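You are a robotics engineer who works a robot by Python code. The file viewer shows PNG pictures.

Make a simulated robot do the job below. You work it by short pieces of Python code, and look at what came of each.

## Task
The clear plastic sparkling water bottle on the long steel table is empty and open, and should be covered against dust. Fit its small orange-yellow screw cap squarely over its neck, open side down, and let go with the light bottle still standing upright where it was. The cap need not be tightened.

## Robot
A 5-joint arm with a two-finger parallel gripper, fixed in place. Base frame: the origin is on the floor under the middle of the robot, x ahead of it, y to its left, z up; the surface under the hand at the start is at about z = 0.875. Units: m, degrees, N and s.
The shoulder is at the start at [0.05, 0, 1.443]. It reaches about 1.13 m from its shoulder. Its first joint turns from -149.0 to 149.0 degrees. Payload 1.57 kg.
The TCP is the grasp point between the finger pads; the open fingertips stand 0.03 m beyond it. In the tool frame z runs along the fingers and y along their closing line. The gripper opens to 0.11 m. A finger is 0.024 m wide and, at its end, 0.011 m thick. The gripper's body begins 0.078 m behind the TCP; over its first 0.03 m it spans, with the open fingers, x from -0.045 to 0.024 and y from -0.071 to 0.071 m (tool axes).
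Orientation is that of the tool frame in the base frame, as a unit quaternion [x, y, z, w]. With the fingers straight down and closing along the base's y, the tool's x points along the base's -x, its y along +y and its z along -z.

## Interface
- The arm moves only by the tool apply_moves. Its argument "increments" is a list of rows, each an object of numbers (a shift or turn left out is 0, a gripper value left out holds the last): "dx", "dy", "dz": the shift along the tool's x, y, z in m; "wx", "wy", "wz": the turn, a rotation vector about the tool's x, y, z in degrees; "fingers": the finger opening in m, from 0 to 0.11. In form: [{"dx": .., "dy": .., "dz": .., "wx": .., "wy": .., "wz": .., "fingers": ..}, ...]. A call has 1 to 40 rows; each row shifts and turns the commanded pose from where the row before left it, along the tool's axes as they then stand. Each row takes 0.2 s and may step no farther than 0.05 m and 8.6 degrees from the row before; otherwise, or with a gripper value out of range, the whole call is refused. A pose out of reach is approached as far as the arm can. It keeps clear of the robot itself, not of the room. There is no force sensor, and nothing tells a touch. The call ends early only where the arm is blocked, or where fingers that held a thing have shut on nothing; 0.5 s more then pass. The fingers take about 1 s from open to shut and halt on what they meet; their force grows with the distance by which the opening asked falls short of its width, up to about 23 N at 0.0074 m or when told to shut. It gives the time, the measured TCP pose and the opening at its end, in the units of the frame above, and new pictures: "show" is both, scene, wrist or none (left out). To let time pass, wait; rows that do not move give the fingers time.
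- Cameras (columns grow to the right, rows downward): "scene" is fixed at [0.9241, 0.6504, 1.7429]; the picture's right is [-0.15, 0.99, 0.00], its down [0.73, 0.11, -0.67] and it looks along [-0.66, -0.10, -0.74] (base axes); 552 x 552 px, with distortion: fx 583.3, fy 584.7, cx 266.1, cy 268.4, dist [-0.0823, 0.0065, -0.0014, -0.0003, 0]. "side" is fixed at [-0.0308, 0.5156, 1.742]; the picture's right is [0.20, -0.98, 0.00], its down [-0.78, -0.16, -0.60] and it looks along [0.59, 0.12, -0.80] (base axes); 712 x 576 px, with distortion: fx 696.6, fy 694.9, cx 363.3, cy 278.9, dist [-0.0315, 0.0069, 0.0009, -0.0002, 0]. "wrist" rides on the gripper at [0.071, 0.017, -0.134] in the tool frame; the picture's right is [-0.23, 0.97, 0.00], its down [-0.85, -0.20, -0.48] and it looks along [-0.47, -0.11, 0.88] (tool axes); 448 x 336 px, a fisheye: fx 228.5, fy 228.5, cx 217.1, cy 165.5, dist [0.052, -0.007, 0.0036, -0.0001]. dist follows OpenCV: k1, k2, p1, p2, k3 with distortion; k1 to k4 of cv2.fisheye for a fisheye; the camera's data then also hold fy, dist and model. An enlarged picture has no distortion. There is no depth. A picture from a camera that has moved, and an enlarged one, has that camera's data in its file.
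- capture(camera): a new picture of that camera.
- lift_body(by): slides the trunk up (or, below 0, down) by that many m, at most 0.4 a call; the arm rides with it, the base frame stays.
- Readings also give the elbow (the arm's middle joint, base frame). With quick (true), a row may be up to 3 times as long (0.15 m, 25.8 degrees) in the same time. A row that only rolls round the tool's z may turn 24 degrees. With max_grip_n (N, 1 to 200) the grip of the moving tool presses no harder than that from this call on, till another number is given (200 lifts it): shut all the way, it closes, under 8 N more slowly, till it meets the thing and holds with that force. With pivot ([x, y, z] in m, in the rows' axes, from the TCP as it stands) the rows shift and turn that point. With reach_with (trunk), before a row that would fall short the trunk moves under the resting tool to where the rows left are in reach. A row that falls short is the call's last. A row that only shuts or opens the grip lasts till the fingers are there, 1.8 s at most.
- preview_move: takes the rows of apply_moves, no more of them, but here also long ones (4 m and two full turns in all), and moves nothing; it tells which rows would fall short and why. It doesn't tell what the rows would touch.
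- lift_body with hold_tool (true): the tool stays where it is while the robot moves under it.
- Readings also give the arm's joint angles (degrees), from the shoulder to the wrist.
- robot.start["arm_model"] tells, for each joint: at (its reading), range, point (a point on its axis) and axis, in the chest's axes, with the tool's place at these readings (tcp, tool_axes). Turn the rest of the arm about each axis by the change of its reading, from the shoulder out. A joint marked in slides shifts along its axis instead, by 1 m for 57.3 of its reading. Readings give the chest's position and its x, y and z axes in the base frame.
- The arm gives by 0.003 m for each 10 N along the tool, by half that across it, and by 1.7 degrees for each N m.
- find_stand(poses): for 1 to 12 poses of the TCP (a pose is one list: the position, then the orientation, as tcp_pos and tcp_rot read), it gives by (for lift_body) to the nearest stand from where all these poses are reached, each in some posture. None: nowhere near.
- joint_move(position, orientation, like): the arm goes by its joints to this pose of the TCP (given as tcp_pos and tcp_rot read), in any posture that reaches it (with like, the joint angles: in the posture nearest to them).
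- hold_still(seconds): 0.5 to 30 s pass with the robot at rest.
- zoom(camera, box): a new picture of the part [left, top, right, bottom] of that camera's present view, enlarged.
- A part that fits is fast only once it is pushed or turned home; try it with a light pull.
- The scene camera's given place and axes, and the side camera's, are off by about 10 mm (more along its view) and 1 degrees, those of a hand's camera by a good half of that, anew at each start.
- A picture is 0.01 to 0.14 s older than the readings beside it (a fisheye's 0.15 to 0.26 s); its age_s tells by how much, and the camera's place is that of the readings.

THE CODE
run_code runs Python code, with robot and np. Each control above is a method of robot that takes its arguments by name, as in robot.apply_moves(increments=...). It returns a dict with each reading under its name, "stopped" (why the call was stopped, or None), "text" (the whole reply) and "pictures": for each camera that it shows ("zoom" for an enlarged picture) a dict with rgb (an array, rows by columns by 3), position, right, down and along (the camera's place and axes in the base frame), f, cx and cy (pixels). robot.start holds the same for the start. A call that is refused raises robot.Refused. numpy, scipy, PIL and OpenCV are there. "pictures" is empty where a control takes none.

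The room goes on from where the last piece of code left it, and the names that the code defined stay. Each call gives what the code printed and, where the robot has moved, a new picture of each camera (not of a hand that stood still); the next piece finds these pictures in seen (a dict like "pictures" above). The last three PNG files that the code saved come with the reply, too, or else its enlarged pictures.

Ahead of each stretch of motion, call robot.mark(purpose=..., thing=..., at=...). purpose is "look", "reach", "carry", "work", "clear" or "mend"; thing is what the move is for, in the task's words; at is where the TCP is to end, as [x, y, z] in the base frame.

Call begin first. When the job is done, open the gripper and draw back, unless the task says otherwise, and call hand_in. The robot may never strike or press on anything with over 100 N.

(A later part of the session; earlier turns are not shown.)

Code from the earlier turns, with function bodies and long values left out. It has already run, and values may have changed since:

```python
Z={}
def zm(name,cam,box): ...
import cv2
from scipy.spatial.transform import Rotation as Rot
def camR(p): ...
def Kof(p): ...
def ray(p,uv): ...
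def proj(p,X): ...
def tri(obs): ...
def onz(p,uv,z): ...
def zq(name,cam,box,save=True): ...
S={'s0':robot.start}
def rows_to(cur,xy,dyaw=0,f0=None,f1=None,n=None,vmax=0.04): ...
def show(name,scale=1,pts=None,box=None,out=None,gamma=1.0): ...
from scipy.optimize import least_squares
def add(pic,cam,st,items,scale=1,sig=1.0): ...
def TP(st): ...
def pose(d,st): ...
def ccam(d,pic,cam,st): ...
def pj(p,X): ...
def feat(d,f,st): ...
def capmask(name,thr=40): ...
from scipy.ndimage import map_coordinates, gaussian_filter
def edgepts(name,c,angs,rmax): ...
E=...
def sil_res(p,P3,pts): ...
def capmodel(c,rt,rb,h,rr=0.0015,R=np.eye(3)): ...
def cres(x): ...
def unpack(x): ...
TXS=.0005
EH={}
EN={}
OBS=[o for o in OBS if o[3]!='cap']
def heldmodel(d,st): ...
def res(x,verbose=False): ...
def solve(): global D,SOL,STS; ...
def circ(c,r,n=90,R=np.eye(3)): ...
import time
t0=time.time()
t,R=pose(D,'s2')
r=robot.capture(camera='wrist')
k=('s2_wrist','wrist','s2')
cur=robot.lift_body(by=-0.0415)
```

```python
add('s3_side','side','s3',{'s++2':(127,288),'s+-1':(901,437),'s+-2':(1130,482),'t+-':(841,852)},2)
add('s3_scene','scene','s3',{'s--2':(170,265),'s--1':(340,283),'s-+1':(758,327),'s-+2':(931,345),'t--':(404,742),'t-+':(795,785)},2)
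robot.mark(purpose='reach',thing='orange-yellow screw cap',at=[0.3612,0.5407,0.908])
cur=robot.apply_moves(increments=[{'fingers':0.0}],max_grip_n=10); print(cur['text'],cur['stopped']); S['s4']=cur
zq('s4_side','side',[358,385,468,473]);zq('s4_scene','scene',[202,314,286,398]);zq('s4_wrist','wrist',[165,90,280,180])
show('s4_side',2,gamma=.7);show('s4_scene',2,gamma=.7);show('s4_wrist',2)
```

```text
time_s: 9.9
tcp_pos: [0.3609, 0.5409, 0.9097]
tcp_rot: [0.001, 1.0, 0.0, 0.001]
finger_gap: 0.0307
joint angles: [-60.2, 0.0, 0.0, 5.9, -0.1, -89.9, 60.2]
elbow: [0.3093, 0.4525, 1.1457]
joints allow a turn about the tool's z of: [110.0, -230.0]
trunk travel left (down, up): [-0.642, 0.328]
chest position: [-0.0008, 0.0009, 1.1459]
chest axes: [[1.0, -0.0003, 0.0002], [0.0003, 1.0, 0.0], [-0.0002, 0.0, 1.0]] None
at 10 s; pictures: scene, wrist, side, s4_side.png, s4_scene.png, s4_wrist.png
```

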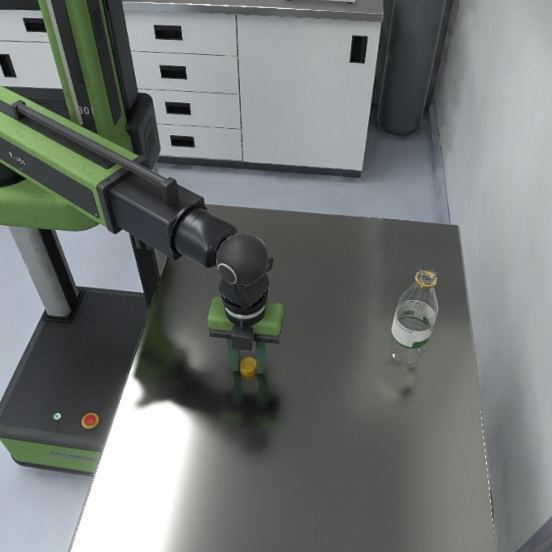

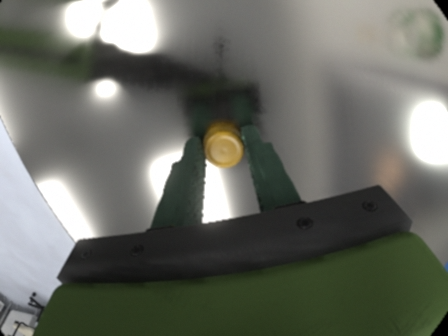

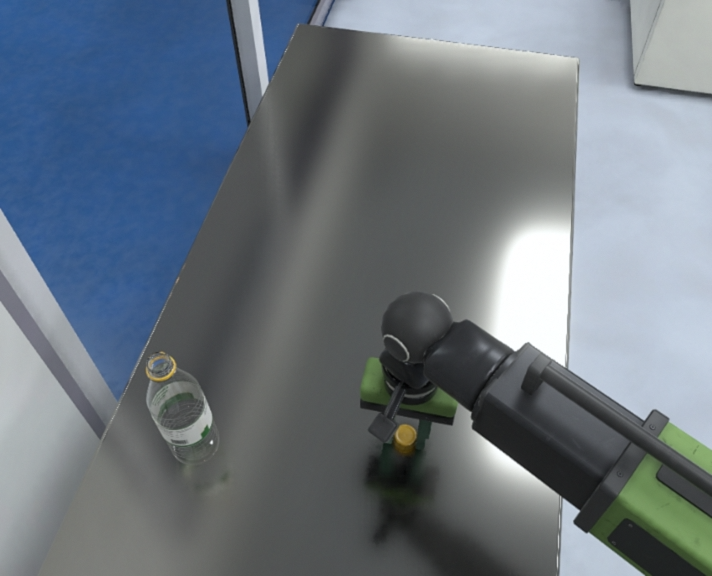

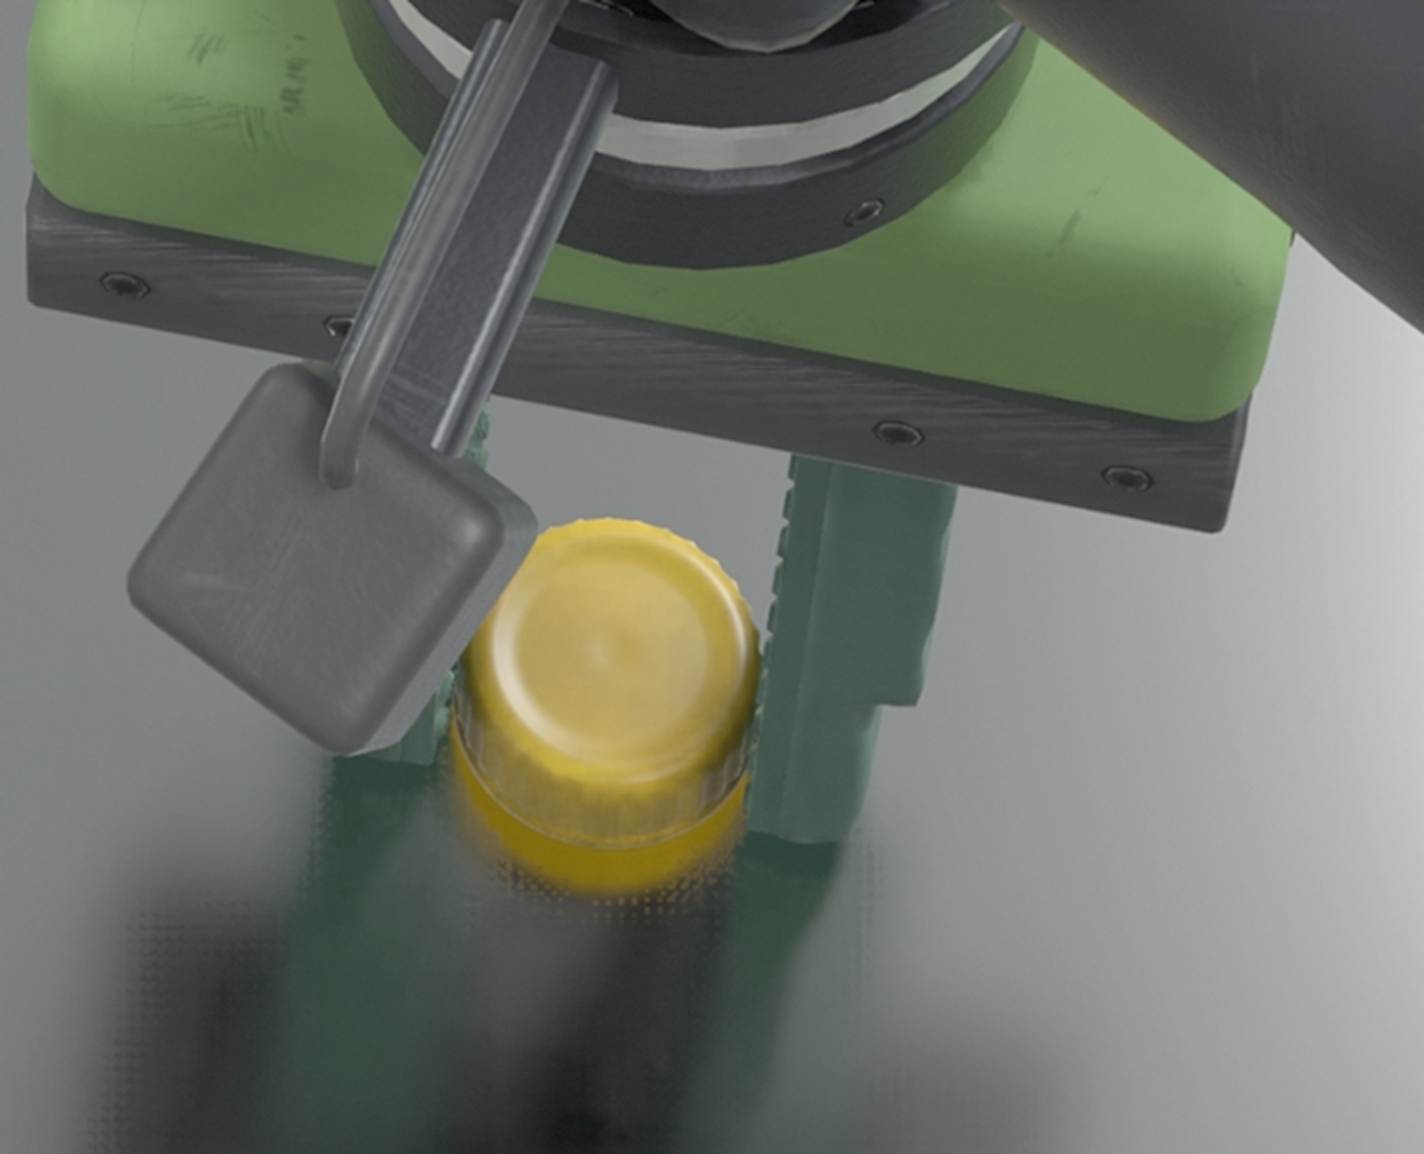

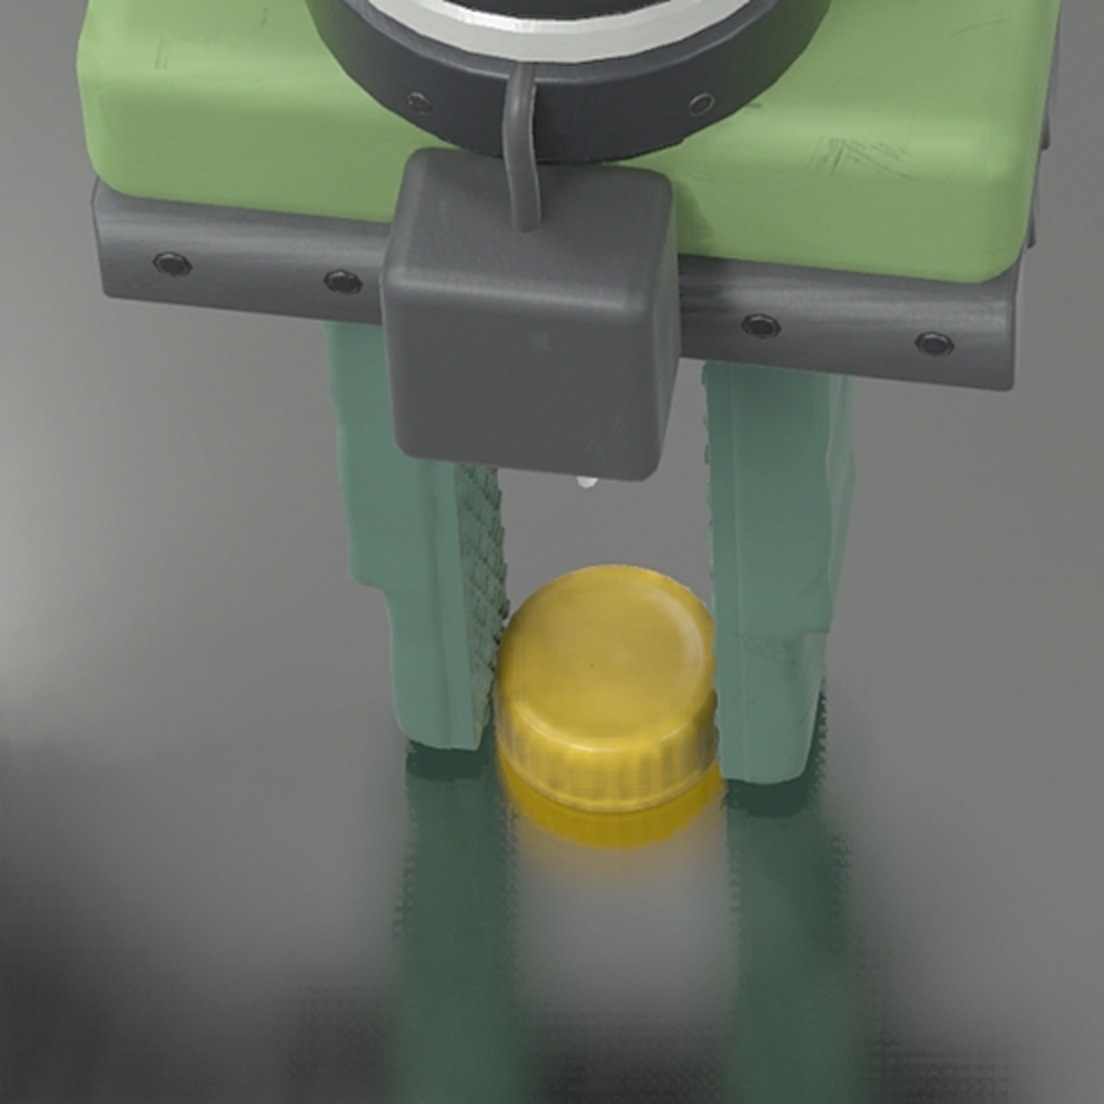

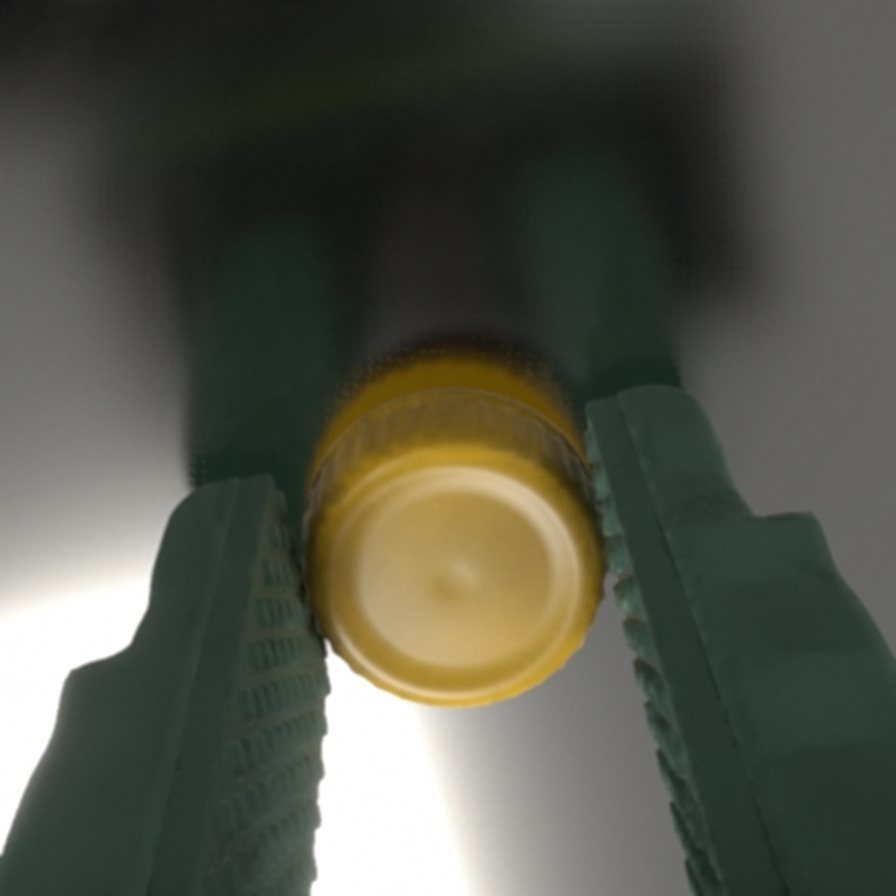

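```python
E.pop(('s2_wrist','wrist','s2'))
add('s4_side','side','s4',{'s++2':(125,284),'s+-1':(898,433),'s+-2':(1127,478),'t+-':(749,830),'t++':(432,767)},2)
add('s4_scene','scene','s4',{'s--2':(173,264),'s--1':(343,282),'s-+1':(761,325.5),'s-+2':(934,343.5),'t--':(477,750),'t-+':(723,776)},2)
add('s4_wrist','wrist','s4',{'t+-':(270,474),'t++':(587,402)},2)
EH[('s4_wrist','wrist','s4')]=np.r_[edgepts('s4_wrist',(228,282),np.arange(15,150,5),100),[[224,193.5]]]
EH[('s4_side','side','s4')]=np.r_[edgepts('s4_side',(304,330),np.arange(-112,-10,5),100),[[304,425]]]
EH[('s4_scene','scene','s4')]=np.r_[edgepts('s4_scene',(306,335),np.arange(-150,-35,5),80),[[308,406.5]]]
solve()
```

```text
s0_wrist s+-2 [0.6 1.3]
s0_wrist t++ [-1.3 -1. ]
s2_wrist t++ [-0.1 -0.9]
s3_scene t-+ [-1.3 -0.2]
('cap_scene', 'scene', 's0') -0.12 0.58
('cap_side', 'side', 's0') 0.28 0.71
('s1_wrist_cap', 'wrist', 's1') -0.21 0.47
('s4_wrist', 'wrist', 's4') -0.31 0.48
('s4_side', 'side', 's4') 0.15 0.48
('s4_scene', 'scene', 's4') 0.05 0.37
cost 32.15741191436103 362
scene [  4.6  -1.8  13.9 -15.8  -4.  -17. ] +- [0.9 1.2 1.4 1.2 1.  1.2]
side [ 4.2  3.8  1.6 -7.   5.4  2.5] +- [0.9 1.3 1.4 1.4 1.  1. ]
wrist [-0.  -5.7  2.1  4.9 -0.6 -3. ] +- [0.4 0.2 0.5 1.4 1.3 1.6]
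g [ 23.3  25.2  46.  -87.3  11.4   1.   30. ] +- [0.4 0.1 0.1 0.4 0.3 0.1 0.3]
cap [361.6 540.5 887.9] +- [0.4 0.4 0.8]
neck [ 297.5  810.3 1087.4] +- [0.6 0.6 0.8]
held [-0.6  0.1 21.4] +- [0.3 0.3 0.6]
cs [15.2 15.8 12.6] +- [0.1 0.1 0.4]
ht [ -7.5 -10.1] +- [39.5 35.7]
ns [12.5 -0.  -0.   0. ] +- [10. 10. 10. 10.]
s0 [ 0.2 -0.3  0.6 -0.2  0.3  0.2] +- [0.6 0.5 0.5 1.2 1.4 1.5]
s1 [ 0.5  0.6 -0.5  1.  -1.7 -1.1] +- [0.4 0.4 0.5 1.  1.1 1.4]
s2 [-0.7 -0.7  0.8 -0.5  0.5  0.2] +- [0.3 0.3 0.4 1.1 1.1 1.3]
s3 [ 0.   0.3 -0.5  0.3  0.9  0.2] +- [0.4 0.3 0.4 1.2 1.2 1.4]
s4 [-0.   0.1 -0.4  0.4  0.5  0.9] +- [0.4 0.3 0.4 1.1 1.1 1.4]
at 10 s; pictures: none, as the robot has not moved
```

```python
robot.mark(purpose='carry',thing='orange-yellow screw cap',at=[0.297,0.810,1.112])
cur=robot.lift_body(by=0.233); print(cur['text'],cur['stopped'])
assert cur['stopped'] is None and cur['tcp_pos'][2]>1.137 and cur['finger_gap']>0.028
c=dict(cur); c['tcp_pos']=[0.3609,0.5409,0]
rows=rows_to(c,[0.297,0.810],dyaw=12,vmax=0.035)
pv=robot.preview_move(increments=rows)['text']; print(pv); assert pv.startswith('every')
cur=robot.apply_moves(increments=rows); print(cur['text'],cur['stopped']); S['s5']=cur
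```

```text
time_s: 13.0
tcp_pos: [0.3598, 0.5407, 1.1439]
tcp_rot: [0.001, 1.0, 0.0, 0.001]
finger_gap: 0.0307
joint angles: [-60.1, 0.0, 0.0, 5.9, 0.0, -89.9, 60.2]
elbow: [0.31, 0.4515, 1.3815]
trunk travel left (down, up): [-0.875, 0.095]
chest position: [-0.0007, -0.0002, 1.3808]
chest axes: [[1.0, -0.0002, 0.0002], [0.0002, 1.0, -0.0001], [-0.0002, 0.0001, 1.0]] None
every row is in reach
time_s: 15.8
tcp_pos: [0.296, 0.8092, 1.1422]
tcp_rot: [-0.104, 0.995, 0.002, 0.0]
finger_gap: 0.0307
joint angles: [-73.1, 0.0, 0.0, 18.6, 0.0, -89.7, 61.0]
elbow: [0.2683, 0.7129, 1.3804]
joints allow a turn about the tool's z of: [110.0, -230.0]
trunk travel left (down, up): [-0.875, 0.095]
chest position: [-0.0006, -0.0003, 1.3806]
chest axes: [[1.0, -0.0002, 0.0002], [0.0002, 1.0, 0.0], [-0.0002, 0.0, 1.0]] None
at 16 s; pictures: scene, wrist, side
```

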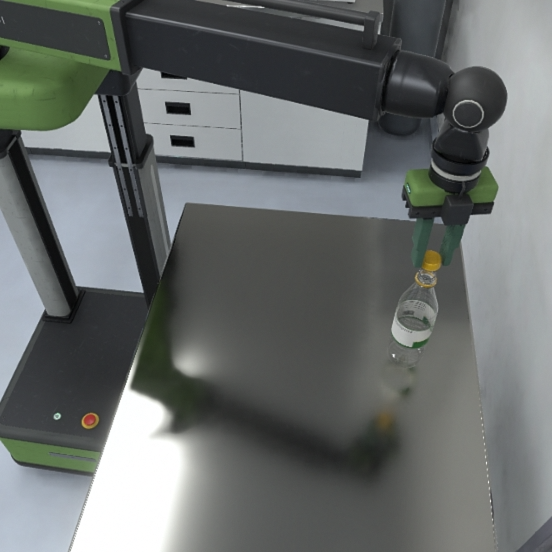

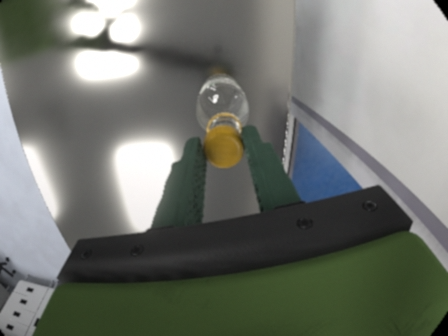

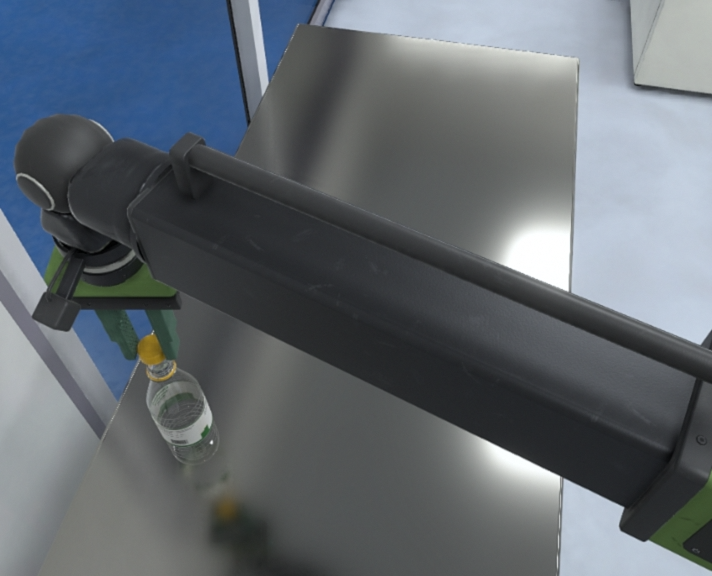

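```python
cur=robot.hold_still(seconds=0.5); print(cur['text']); S['s5']=cur
zq('s5_side','side',[65,288,195,393]);zq('s5_scene','scene',[400,195,500,295]);zq('s5_wrist','wrist',[185,95,265,175])
zq('s5_side_c','side',[118,325,194,386],False);zq('s5_scene_c','scene',[404,243,454,293],False)
show('s5_side',2,gamma=.7);show('s5_scene',2,gamma=.7);show('s5_wrist',2)
```

```text
time_s: 16.3
tcp_pos: [0.2957, 0.8097, 1.1421]
tcp_rot: [-0.104, 0.995, 0.002, 0.0]
finger_gap: 0.0307
joint angles: [-73.1, 0.0, 0.0, 18.6, 0.0, -89.8, 61.1]
elbow: [0.2683, 0.7129, 1.3804]
trunk travel left (down, up): [-0.875, 0.095]
chest position: [-0.0006, -0.0002, 1.3806]
chest axes: [[1.0, -0.0001, 0.0002], [0.0001, 1.0, -0.0001], [-0.0002, 0.0001, 1.0]]
at 16 s; pictures: scene, wrist, side, s5_side.png, s5_scene.png, s5_wrist.png
```

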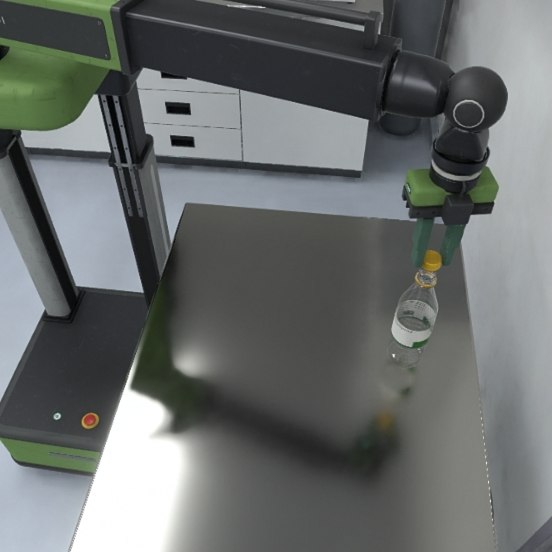

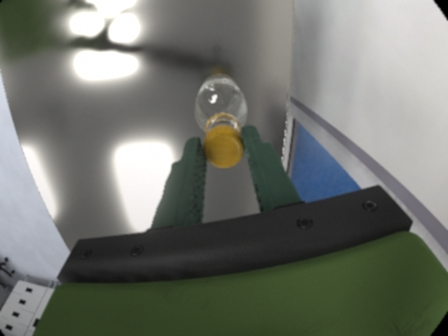

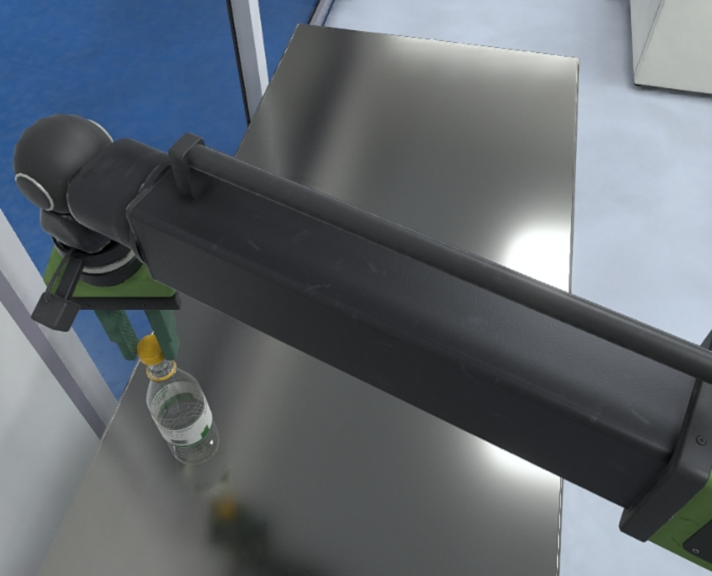

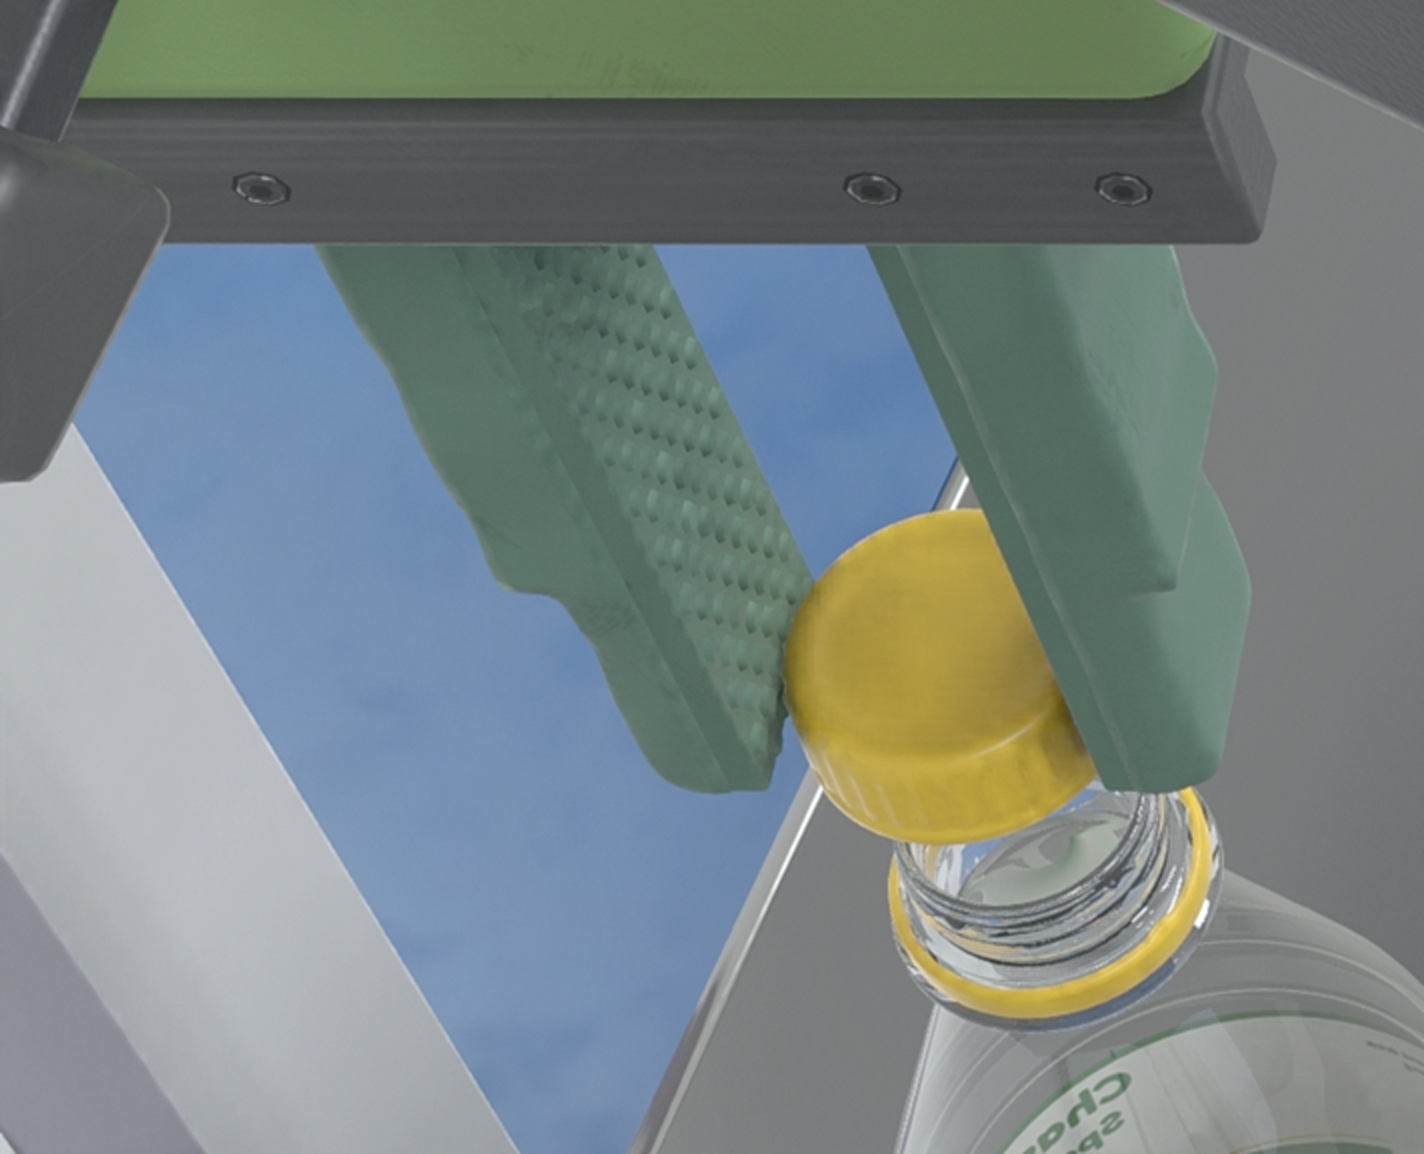

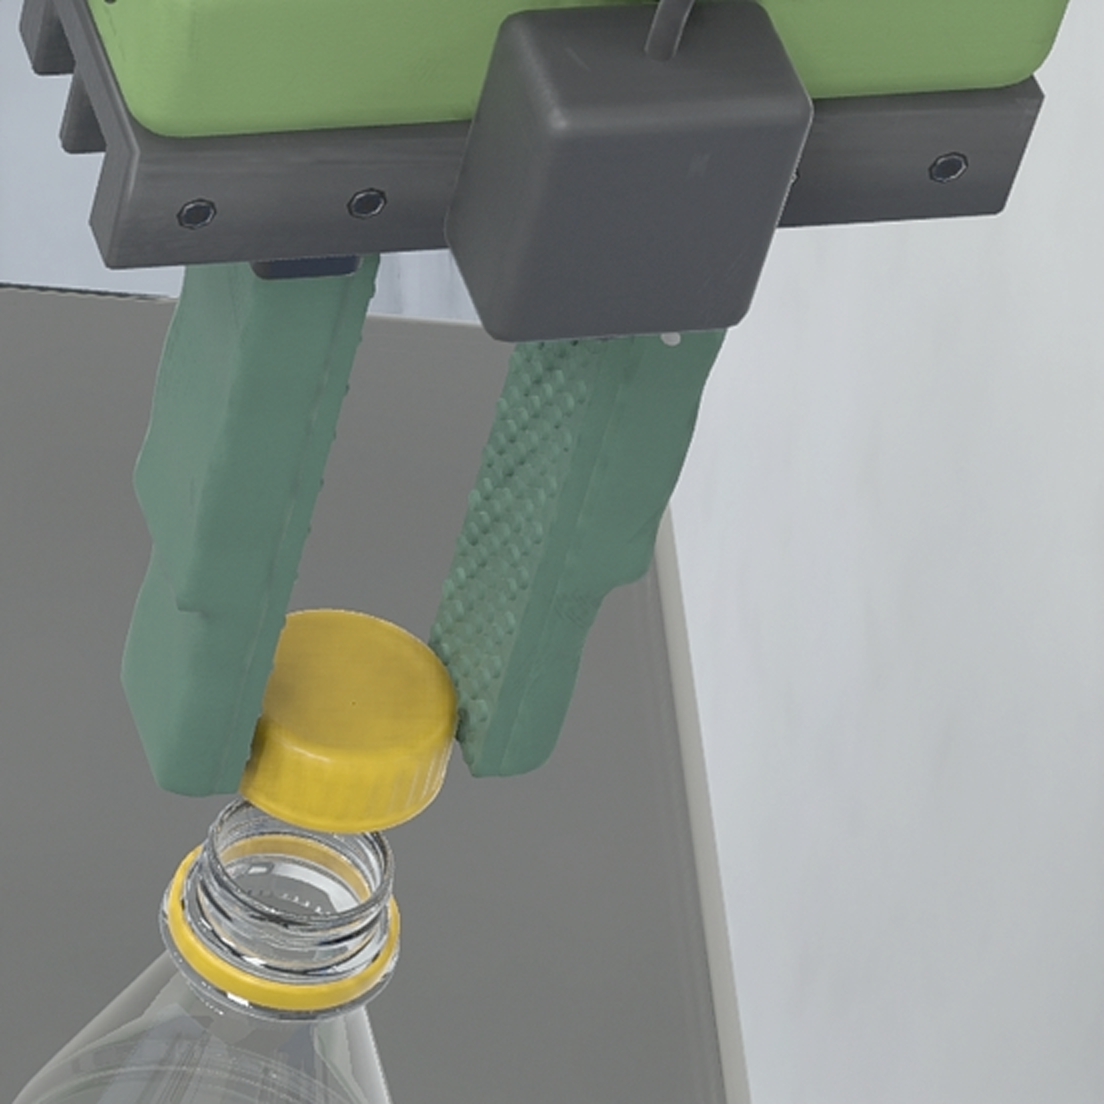

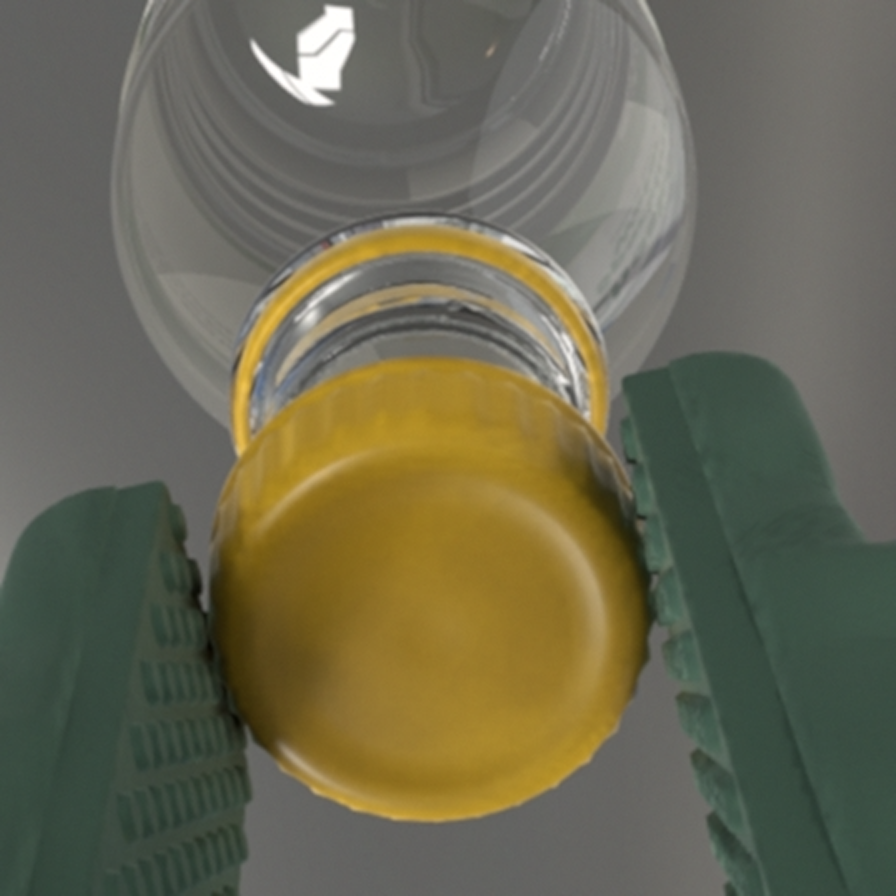

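```python
show('s5_side_c',2);show('s5_scene_c',2)
```

```text
at 16 s; pictures: s5_side_c.png, s5_scene_c.png
```

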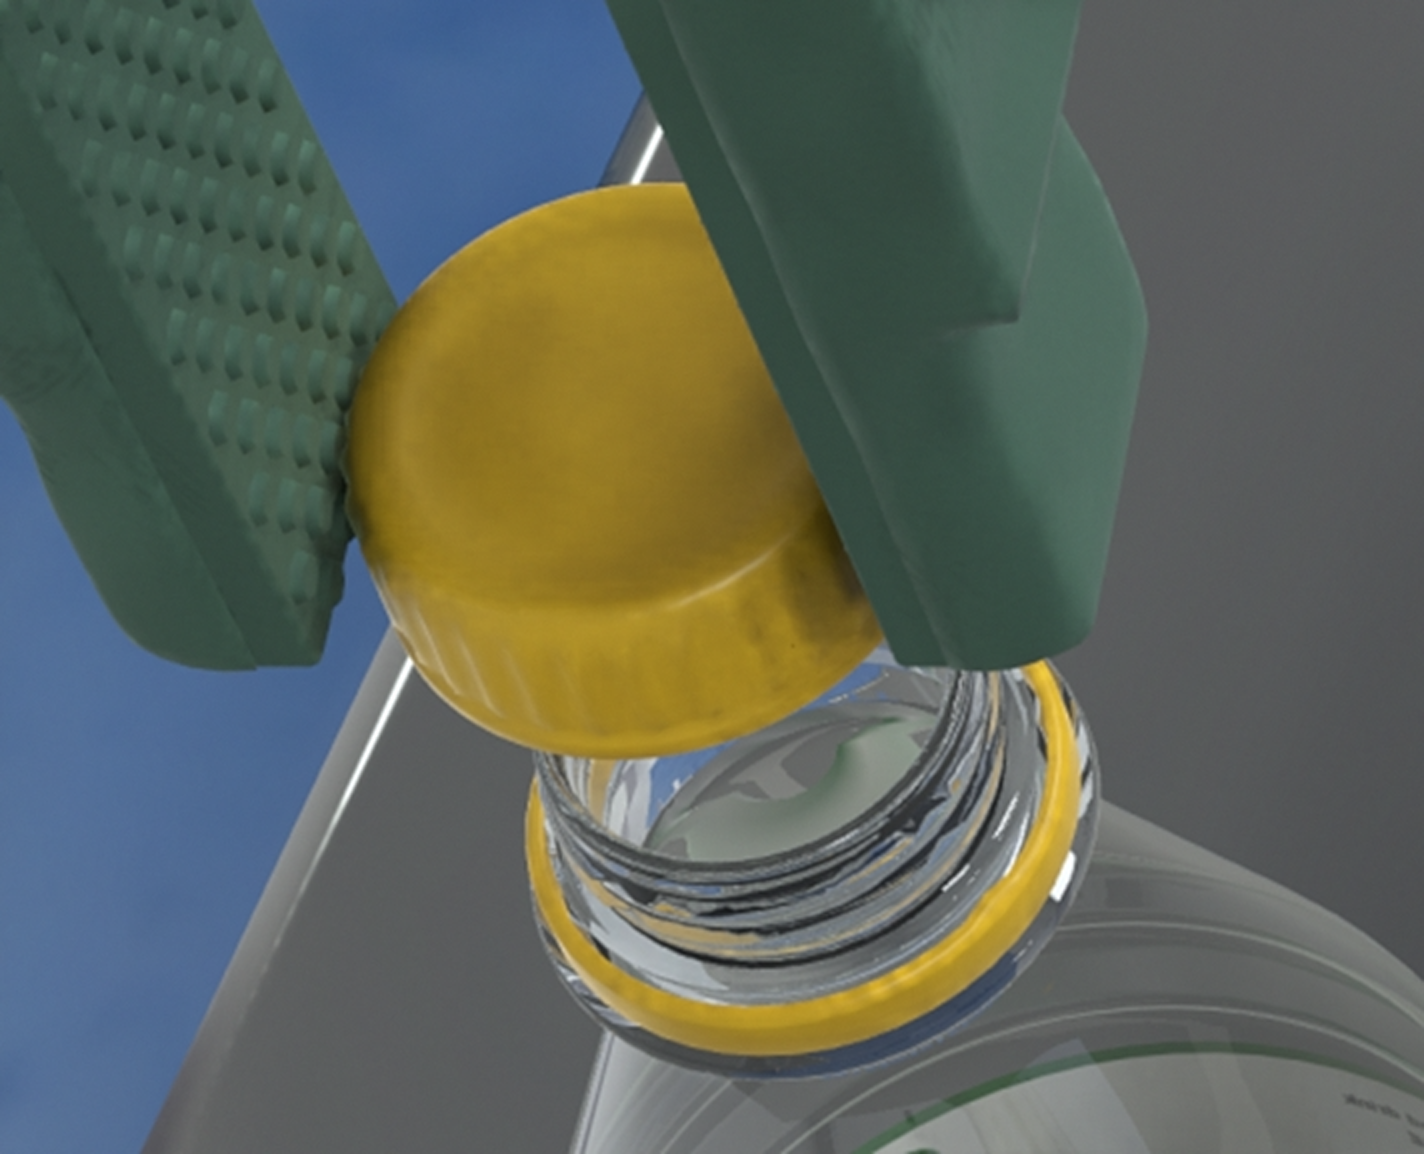

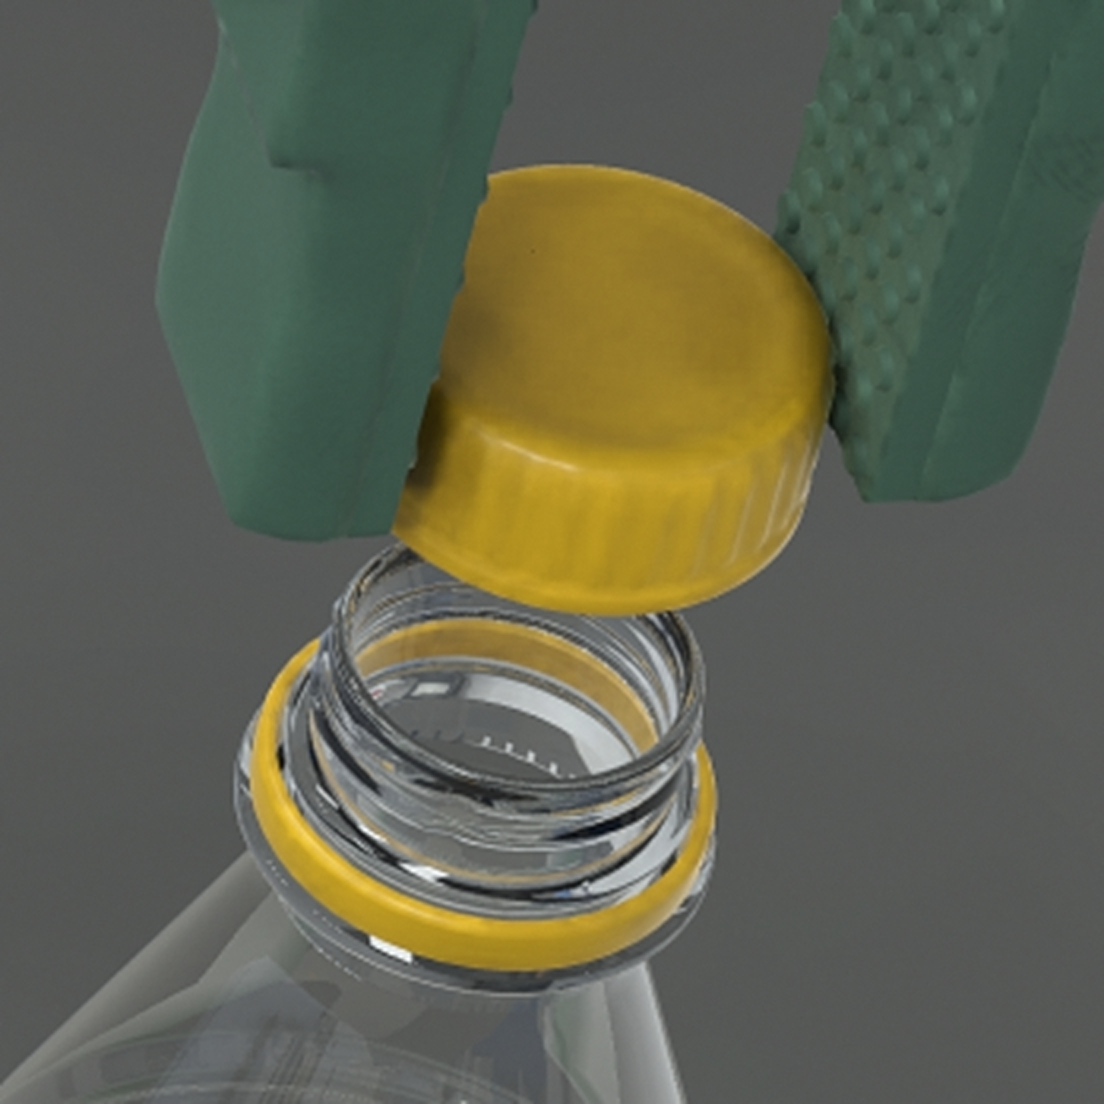

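```python
def snap(name,uv,ctr,w=5):
    # refine outline points along the outward normal on the yellow edge (half height)
    y=gaussian_filter(capmask(name),.6); out=[]
    for q in uv:
        n=(q-ctr)/np.linalg.norm(q-ctr); rr=np.arange(-w,w+.01,.2)
        v=map_coordinates(y,[q[1]+rr*n[1],q[0]+rr*n[0]],order=3); g=-np.gradient(v); out.append(q+rr[np.argmax(g)]*n)
    return np.array(out)
from scipy.interpolate import splprep,splev
def arc(name,pts2x,ctr2x,n=14,w=3,sc=2):
    P=(np.array(pts2x,float)+.5)/sc-.5; tck,_=splprep(P.T,s=0,k=min(3,len(P)-1)); uv=np.array(splev(np.linspace(0,1,n),tck)).T
    return snap(name,uv,np.array(ctr2x)/sc,w)
add('s5_side','side','s5',{'s++1':(261.5,189),'s+-1':(872.5,189),'s+-2':(1123.5,189),'t++':(768,790),'t+-':(1107,789)},2)
add('s5_scene','scene','s5',{'s--2':(196,213),'s--1':(366,202.5),'s-+2':(948.5,167),'t--':(238,793),'t-+':(473,777)},2)
add('s5_wrist','wrist','s5',{'t+-':(163,481),'t++':(622,377)},2)
EH[('s5_side_c','side','s5')]=np.r_[arc('s5_side_c',[(410,295),(480,232),(560,196),(675,182)],(620,470)),arc('s5_side_c',[(430,678),(500,737),(610,758),(720,742),(800,707),(870,655)],(620,470))]
EH[('s5_scene_c','scene','s5')]=np.r_[arc('s5_scene_c',[(500,173),(570,164),(680,183),(770,233),(815,290)],(610,390)),arc('s5_scene_c',[(410,548),(500,597),(610,615),(720,597),(785,545)],(610,390))]
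EH[('s5_wrist','wrist','s5')]=np.r_[arc('s5_wrist',[(260,750),(340,803),(435,821),(540,796),(625,715)],(430,590)),arc('s5_wrist',[(275,412),(340,372),(420,357),(500,367),(570,403)],(430,590))]
ER={('s5_side_c','side','s5'):arc('s5_side_c',[(527,830),(550,925),(630,1020),(750,1054),(900,1025),(1020,930),(1078,800),(1068,705)],(800,820),20),
    ('s5_scene_c','scene','s5'):arc('s5_scene_c',[(258,720),(255,805),(310,890),(420,955),(520,970),(640,942),(708,860),(717,800)],(485,790),20),
    ('s5_wrist','wrist','s5'):arc('s5_wrist',[(233,420),(248,345),(315,257),(420,225),(520,252),(590,330),(608,410)],(420,410),20)}
EN={('neck_scene','scene','s0'):np.array([(213,200),(220,178),(245,160.5),(277,155),(315,162),(347,182),(364,206),(367,224)],float),
    ('neck_side','side','s0'):np.array([(215,255),(222,219),(250,178),(295,150),(345,140),(390,148),(425,172)],float)}
def ringmodel(d): 
    n=d['neck'];s=d['ns']; return np.vstack([circ(n-[0,0,s[2]],s[1]),circ(n-[0,0,s[2]-s[3]],s[1])])
def res(x,verbose=False):
    d=unpack(x); r=[]; cc={}
    for pic,cam,st,f,uv,sg in OBS:
        if pic not in cc: cc[pic]=ccam(d,pic,cam,st)
        e=pj(cc[pic],feat(d,f,st))-uv; r+=list(e/sg)
        if verbose and np.abs(e/sg).max()>verbose: print(pic,f,e.round(1))
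    def go(tag,k,M,v,eff):
        e=sil_res(ccam(d,*k),M,v); r.extend(e/max(1,np.sqrt(len(e)/eff)))
        if verbose: print(tag,k,e.mean().round(2),e.std().round(2))
    M=capmodel(d['cap'],*d['cs'])
    for k,v in E.items(): go('cap',k,M,v,6)
    for k,v in EH.items():
        c,Rc=heldmodel(d,k[2]); go('held',k,capmodel(c,*d['cs'],R=Rc),v,4 if k[2]=='s4' else 16)
    for k,v in EN.items(): go('rim',k,circ(d['neck'],d['ns'][0]),v,6)
    for k,v in ER.items(): go('ring',k,ringmodel(d),v,16)
    for c in('scene','side'): r+=list(d[c][:3]/[.008,.008,.015])+list(d[c][3:]/np.radians(.8))
    r+=list(d['wrist'][:3]/.005)+list(d['wrist'][3:]/np.radians(.6))
    for s in STS: r+=list(d[s][:3]/.0007)+list(d[s][3:]/np.radians(.1))
    r.append((d['g'][6]-.03)/.0003); r.append((d['g'][4]-.012)/TXS); r+=list((d['held']-[0,0,.02])/.05)+list(d['ht']/.05)+list((d['ns']-[.0125,.0157,.016,.002])/[.01,.01,.01,.001])
    return np.array(r)
def solve():
    global STS,D,SOL
    STS=sorted({o[2] for o in OBS})
    x0=np.r_[SOL.x[:39],[.0125,.0157,.016,.002],np.zeros(6*len(STS))]
    SOL=least_squares(res,x0,x_scale=1e-3,max_nfev=10,ftol=1e-5); D=unpack(SOL.x); sd=unpack(np.sqrt(np.diag(np.linalg.inv(SOL.jac.T@SOL.jac))))
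    res(SOL.x,1.2); print('cost',SOL.cost,len(SOL.fun)-len(x0))
    for k in D: print(k,(D[k]*1000).round(1),'+-',(sd[k]*1000).round(1))
def offset(st):
    def f(x):
        d=unpack(x);c,Rc=heldmodel(d,st); return d['neck']-(c-Rc[:,2]*d['cs'][2])
    J=np.array([(f(SOL.x+1e-6*e)-f(SOL.x))/1e-6 for e in np.eye(len(SOL.x))]).T
    print('neck - cap bottom, mm',(f(SOL.x)*1000).round(2),'+-',(1000*np.sqrt(np.diag(J@np.linalg.inv(SOL.jac.T@SOL.jac)@J.T))).round(2),'cap axis',heldmodel(D,st)[1][:,2].round(3))
solve(); offset('s5')
for k in ER:
    p=ccam(D,*k); c,Rc=heldmodel(D,'s5')
    show(k[0],2,pj(p,np.vstack([circ(D['neck'],D['ns'][0],50),circ(D['neck']-[0,0,D['ns'][2]],D['ns'][1],50),circ(c-Rc[:,2]*D['cs'][2],D['cs'][1],50,Rc),circ(c-Rc[:,2]*.0005,D['cs'][0]-.0004,50,Rc)])))
```

```text
s0_wrist s+-2 [0.7 1.4]
s0_wrist t++ [-1.4 -0.9]
s3_scene t-+ [-1.3 -0.2]
s5_side t+- [-0.1  1.2]
cap ('cap_scene', 'scene', 's0') 0.13 0.67
cap ('cap_side', 'side', 's0') 0.45 0.8
cap ('s1_wrist_cap', 'wrist', 's1') -0.19 0.5
held ('s4_wrist', 'wrist', 's4') -0.51 0.44
held ('s4_side', 'side', 's4') 0.03 0.68
held ('s4_scene', 'scene', 's4') 0.07 0.38
held ('s5_side_c', 'side', 's5') 0.06 0.24
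held ('s5_scene_c', 'scene', 's5') -0.05 0.26
held ('s5_wrist', 'wrist', 's5') -0.1 0.39
rim ('neck_scene', 'scene', 's0') -0.03 0.52
rim ('neck_side', 'side', 's0') 0.05 0.52
ring ('s5_side_c', 'side', 's5') 0.03 0.69
ring ('s5_scene_c', 'scene', 's5') -0.09 0.18
ring ('s5_wrist', 'wrist', 's5') 0.08 0.55
cost 45.405958169810134 545
scene [  4.4  -1.4  14.1 -15.9  -4.2 -17.3] +- [0.8 1.1 1.1 1.1 0.9 1. ]
side [ 4.   4.1  1.4 -7.   5.3  2.6] +- [0.8 1.1 1.1 1.2 0.9 0.9]
wrist [ 0.3 -5.7  2.1  4.8 -0.7 -3.2] +- [0.3 0.2 0.4 1.3 1.2 1.5]
g [ 23.5  25.2  46.  -87.2  11.6   0.9  30. ] +- [0.2 0.1 0.1 0.4 0.2 0.1 0.3]
cap [361.6 540.4 887.5] +- [0.3 0.3 0.6]
neck [ 297.4  810.5 1087.2] +- [0.4 0.4 0.6]
held [-0.7 -0.  21.8] +- [0.1 0.1 0.4]
cs [15.1 15.8 12.7] +- [0.1 0.1 0.2]
ht [-2.  -0.5] +- [12.8  6.3]
ns [12.6 15.7 15.   3.5] +- [0.1 0.  0.2 0.4]
s0 [ 0.1 -0.3  0.7 -0.3  0.4  0.3] +- [0.5 0.4 0.4 1.1 1.3 1.5]
s1 [ 0.6  0.6 -0.6  0.7 -1.9 -1.3] +- [0.3 0.3 0.4 0.9 1.  1.3]
s2 [-0.7 -0.7  0.8 -0.6  0.5  0.2] +- [0.3 0.3 0.3 1.1 1.1 1.3]
s3 [-0.   0.2 -0.5  0.2  1.   0.2] +- [0.3 0.3 0.4 1.1 1.2 1.3]
s4 [-0.1  0.1 -0.4  0.4  0.9  0.8] +- [0.3 0.3 0.4 1.  1.  1.3]
s5 [ 0.2  0.   0.1  0.8 -0.6  0.7] +- [0.4 0.4 0.4 1.  1.  1.4]
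neck - cap bottom, mm [  0.74   0.43 -20.5 ] +- [0.06 0.09 0.2 ] cap axis [-0.    -0.007  1.   ]
at 16 s; pictures: s5_side_c.png, s5_scene_c.png, s5_wrist.png
```

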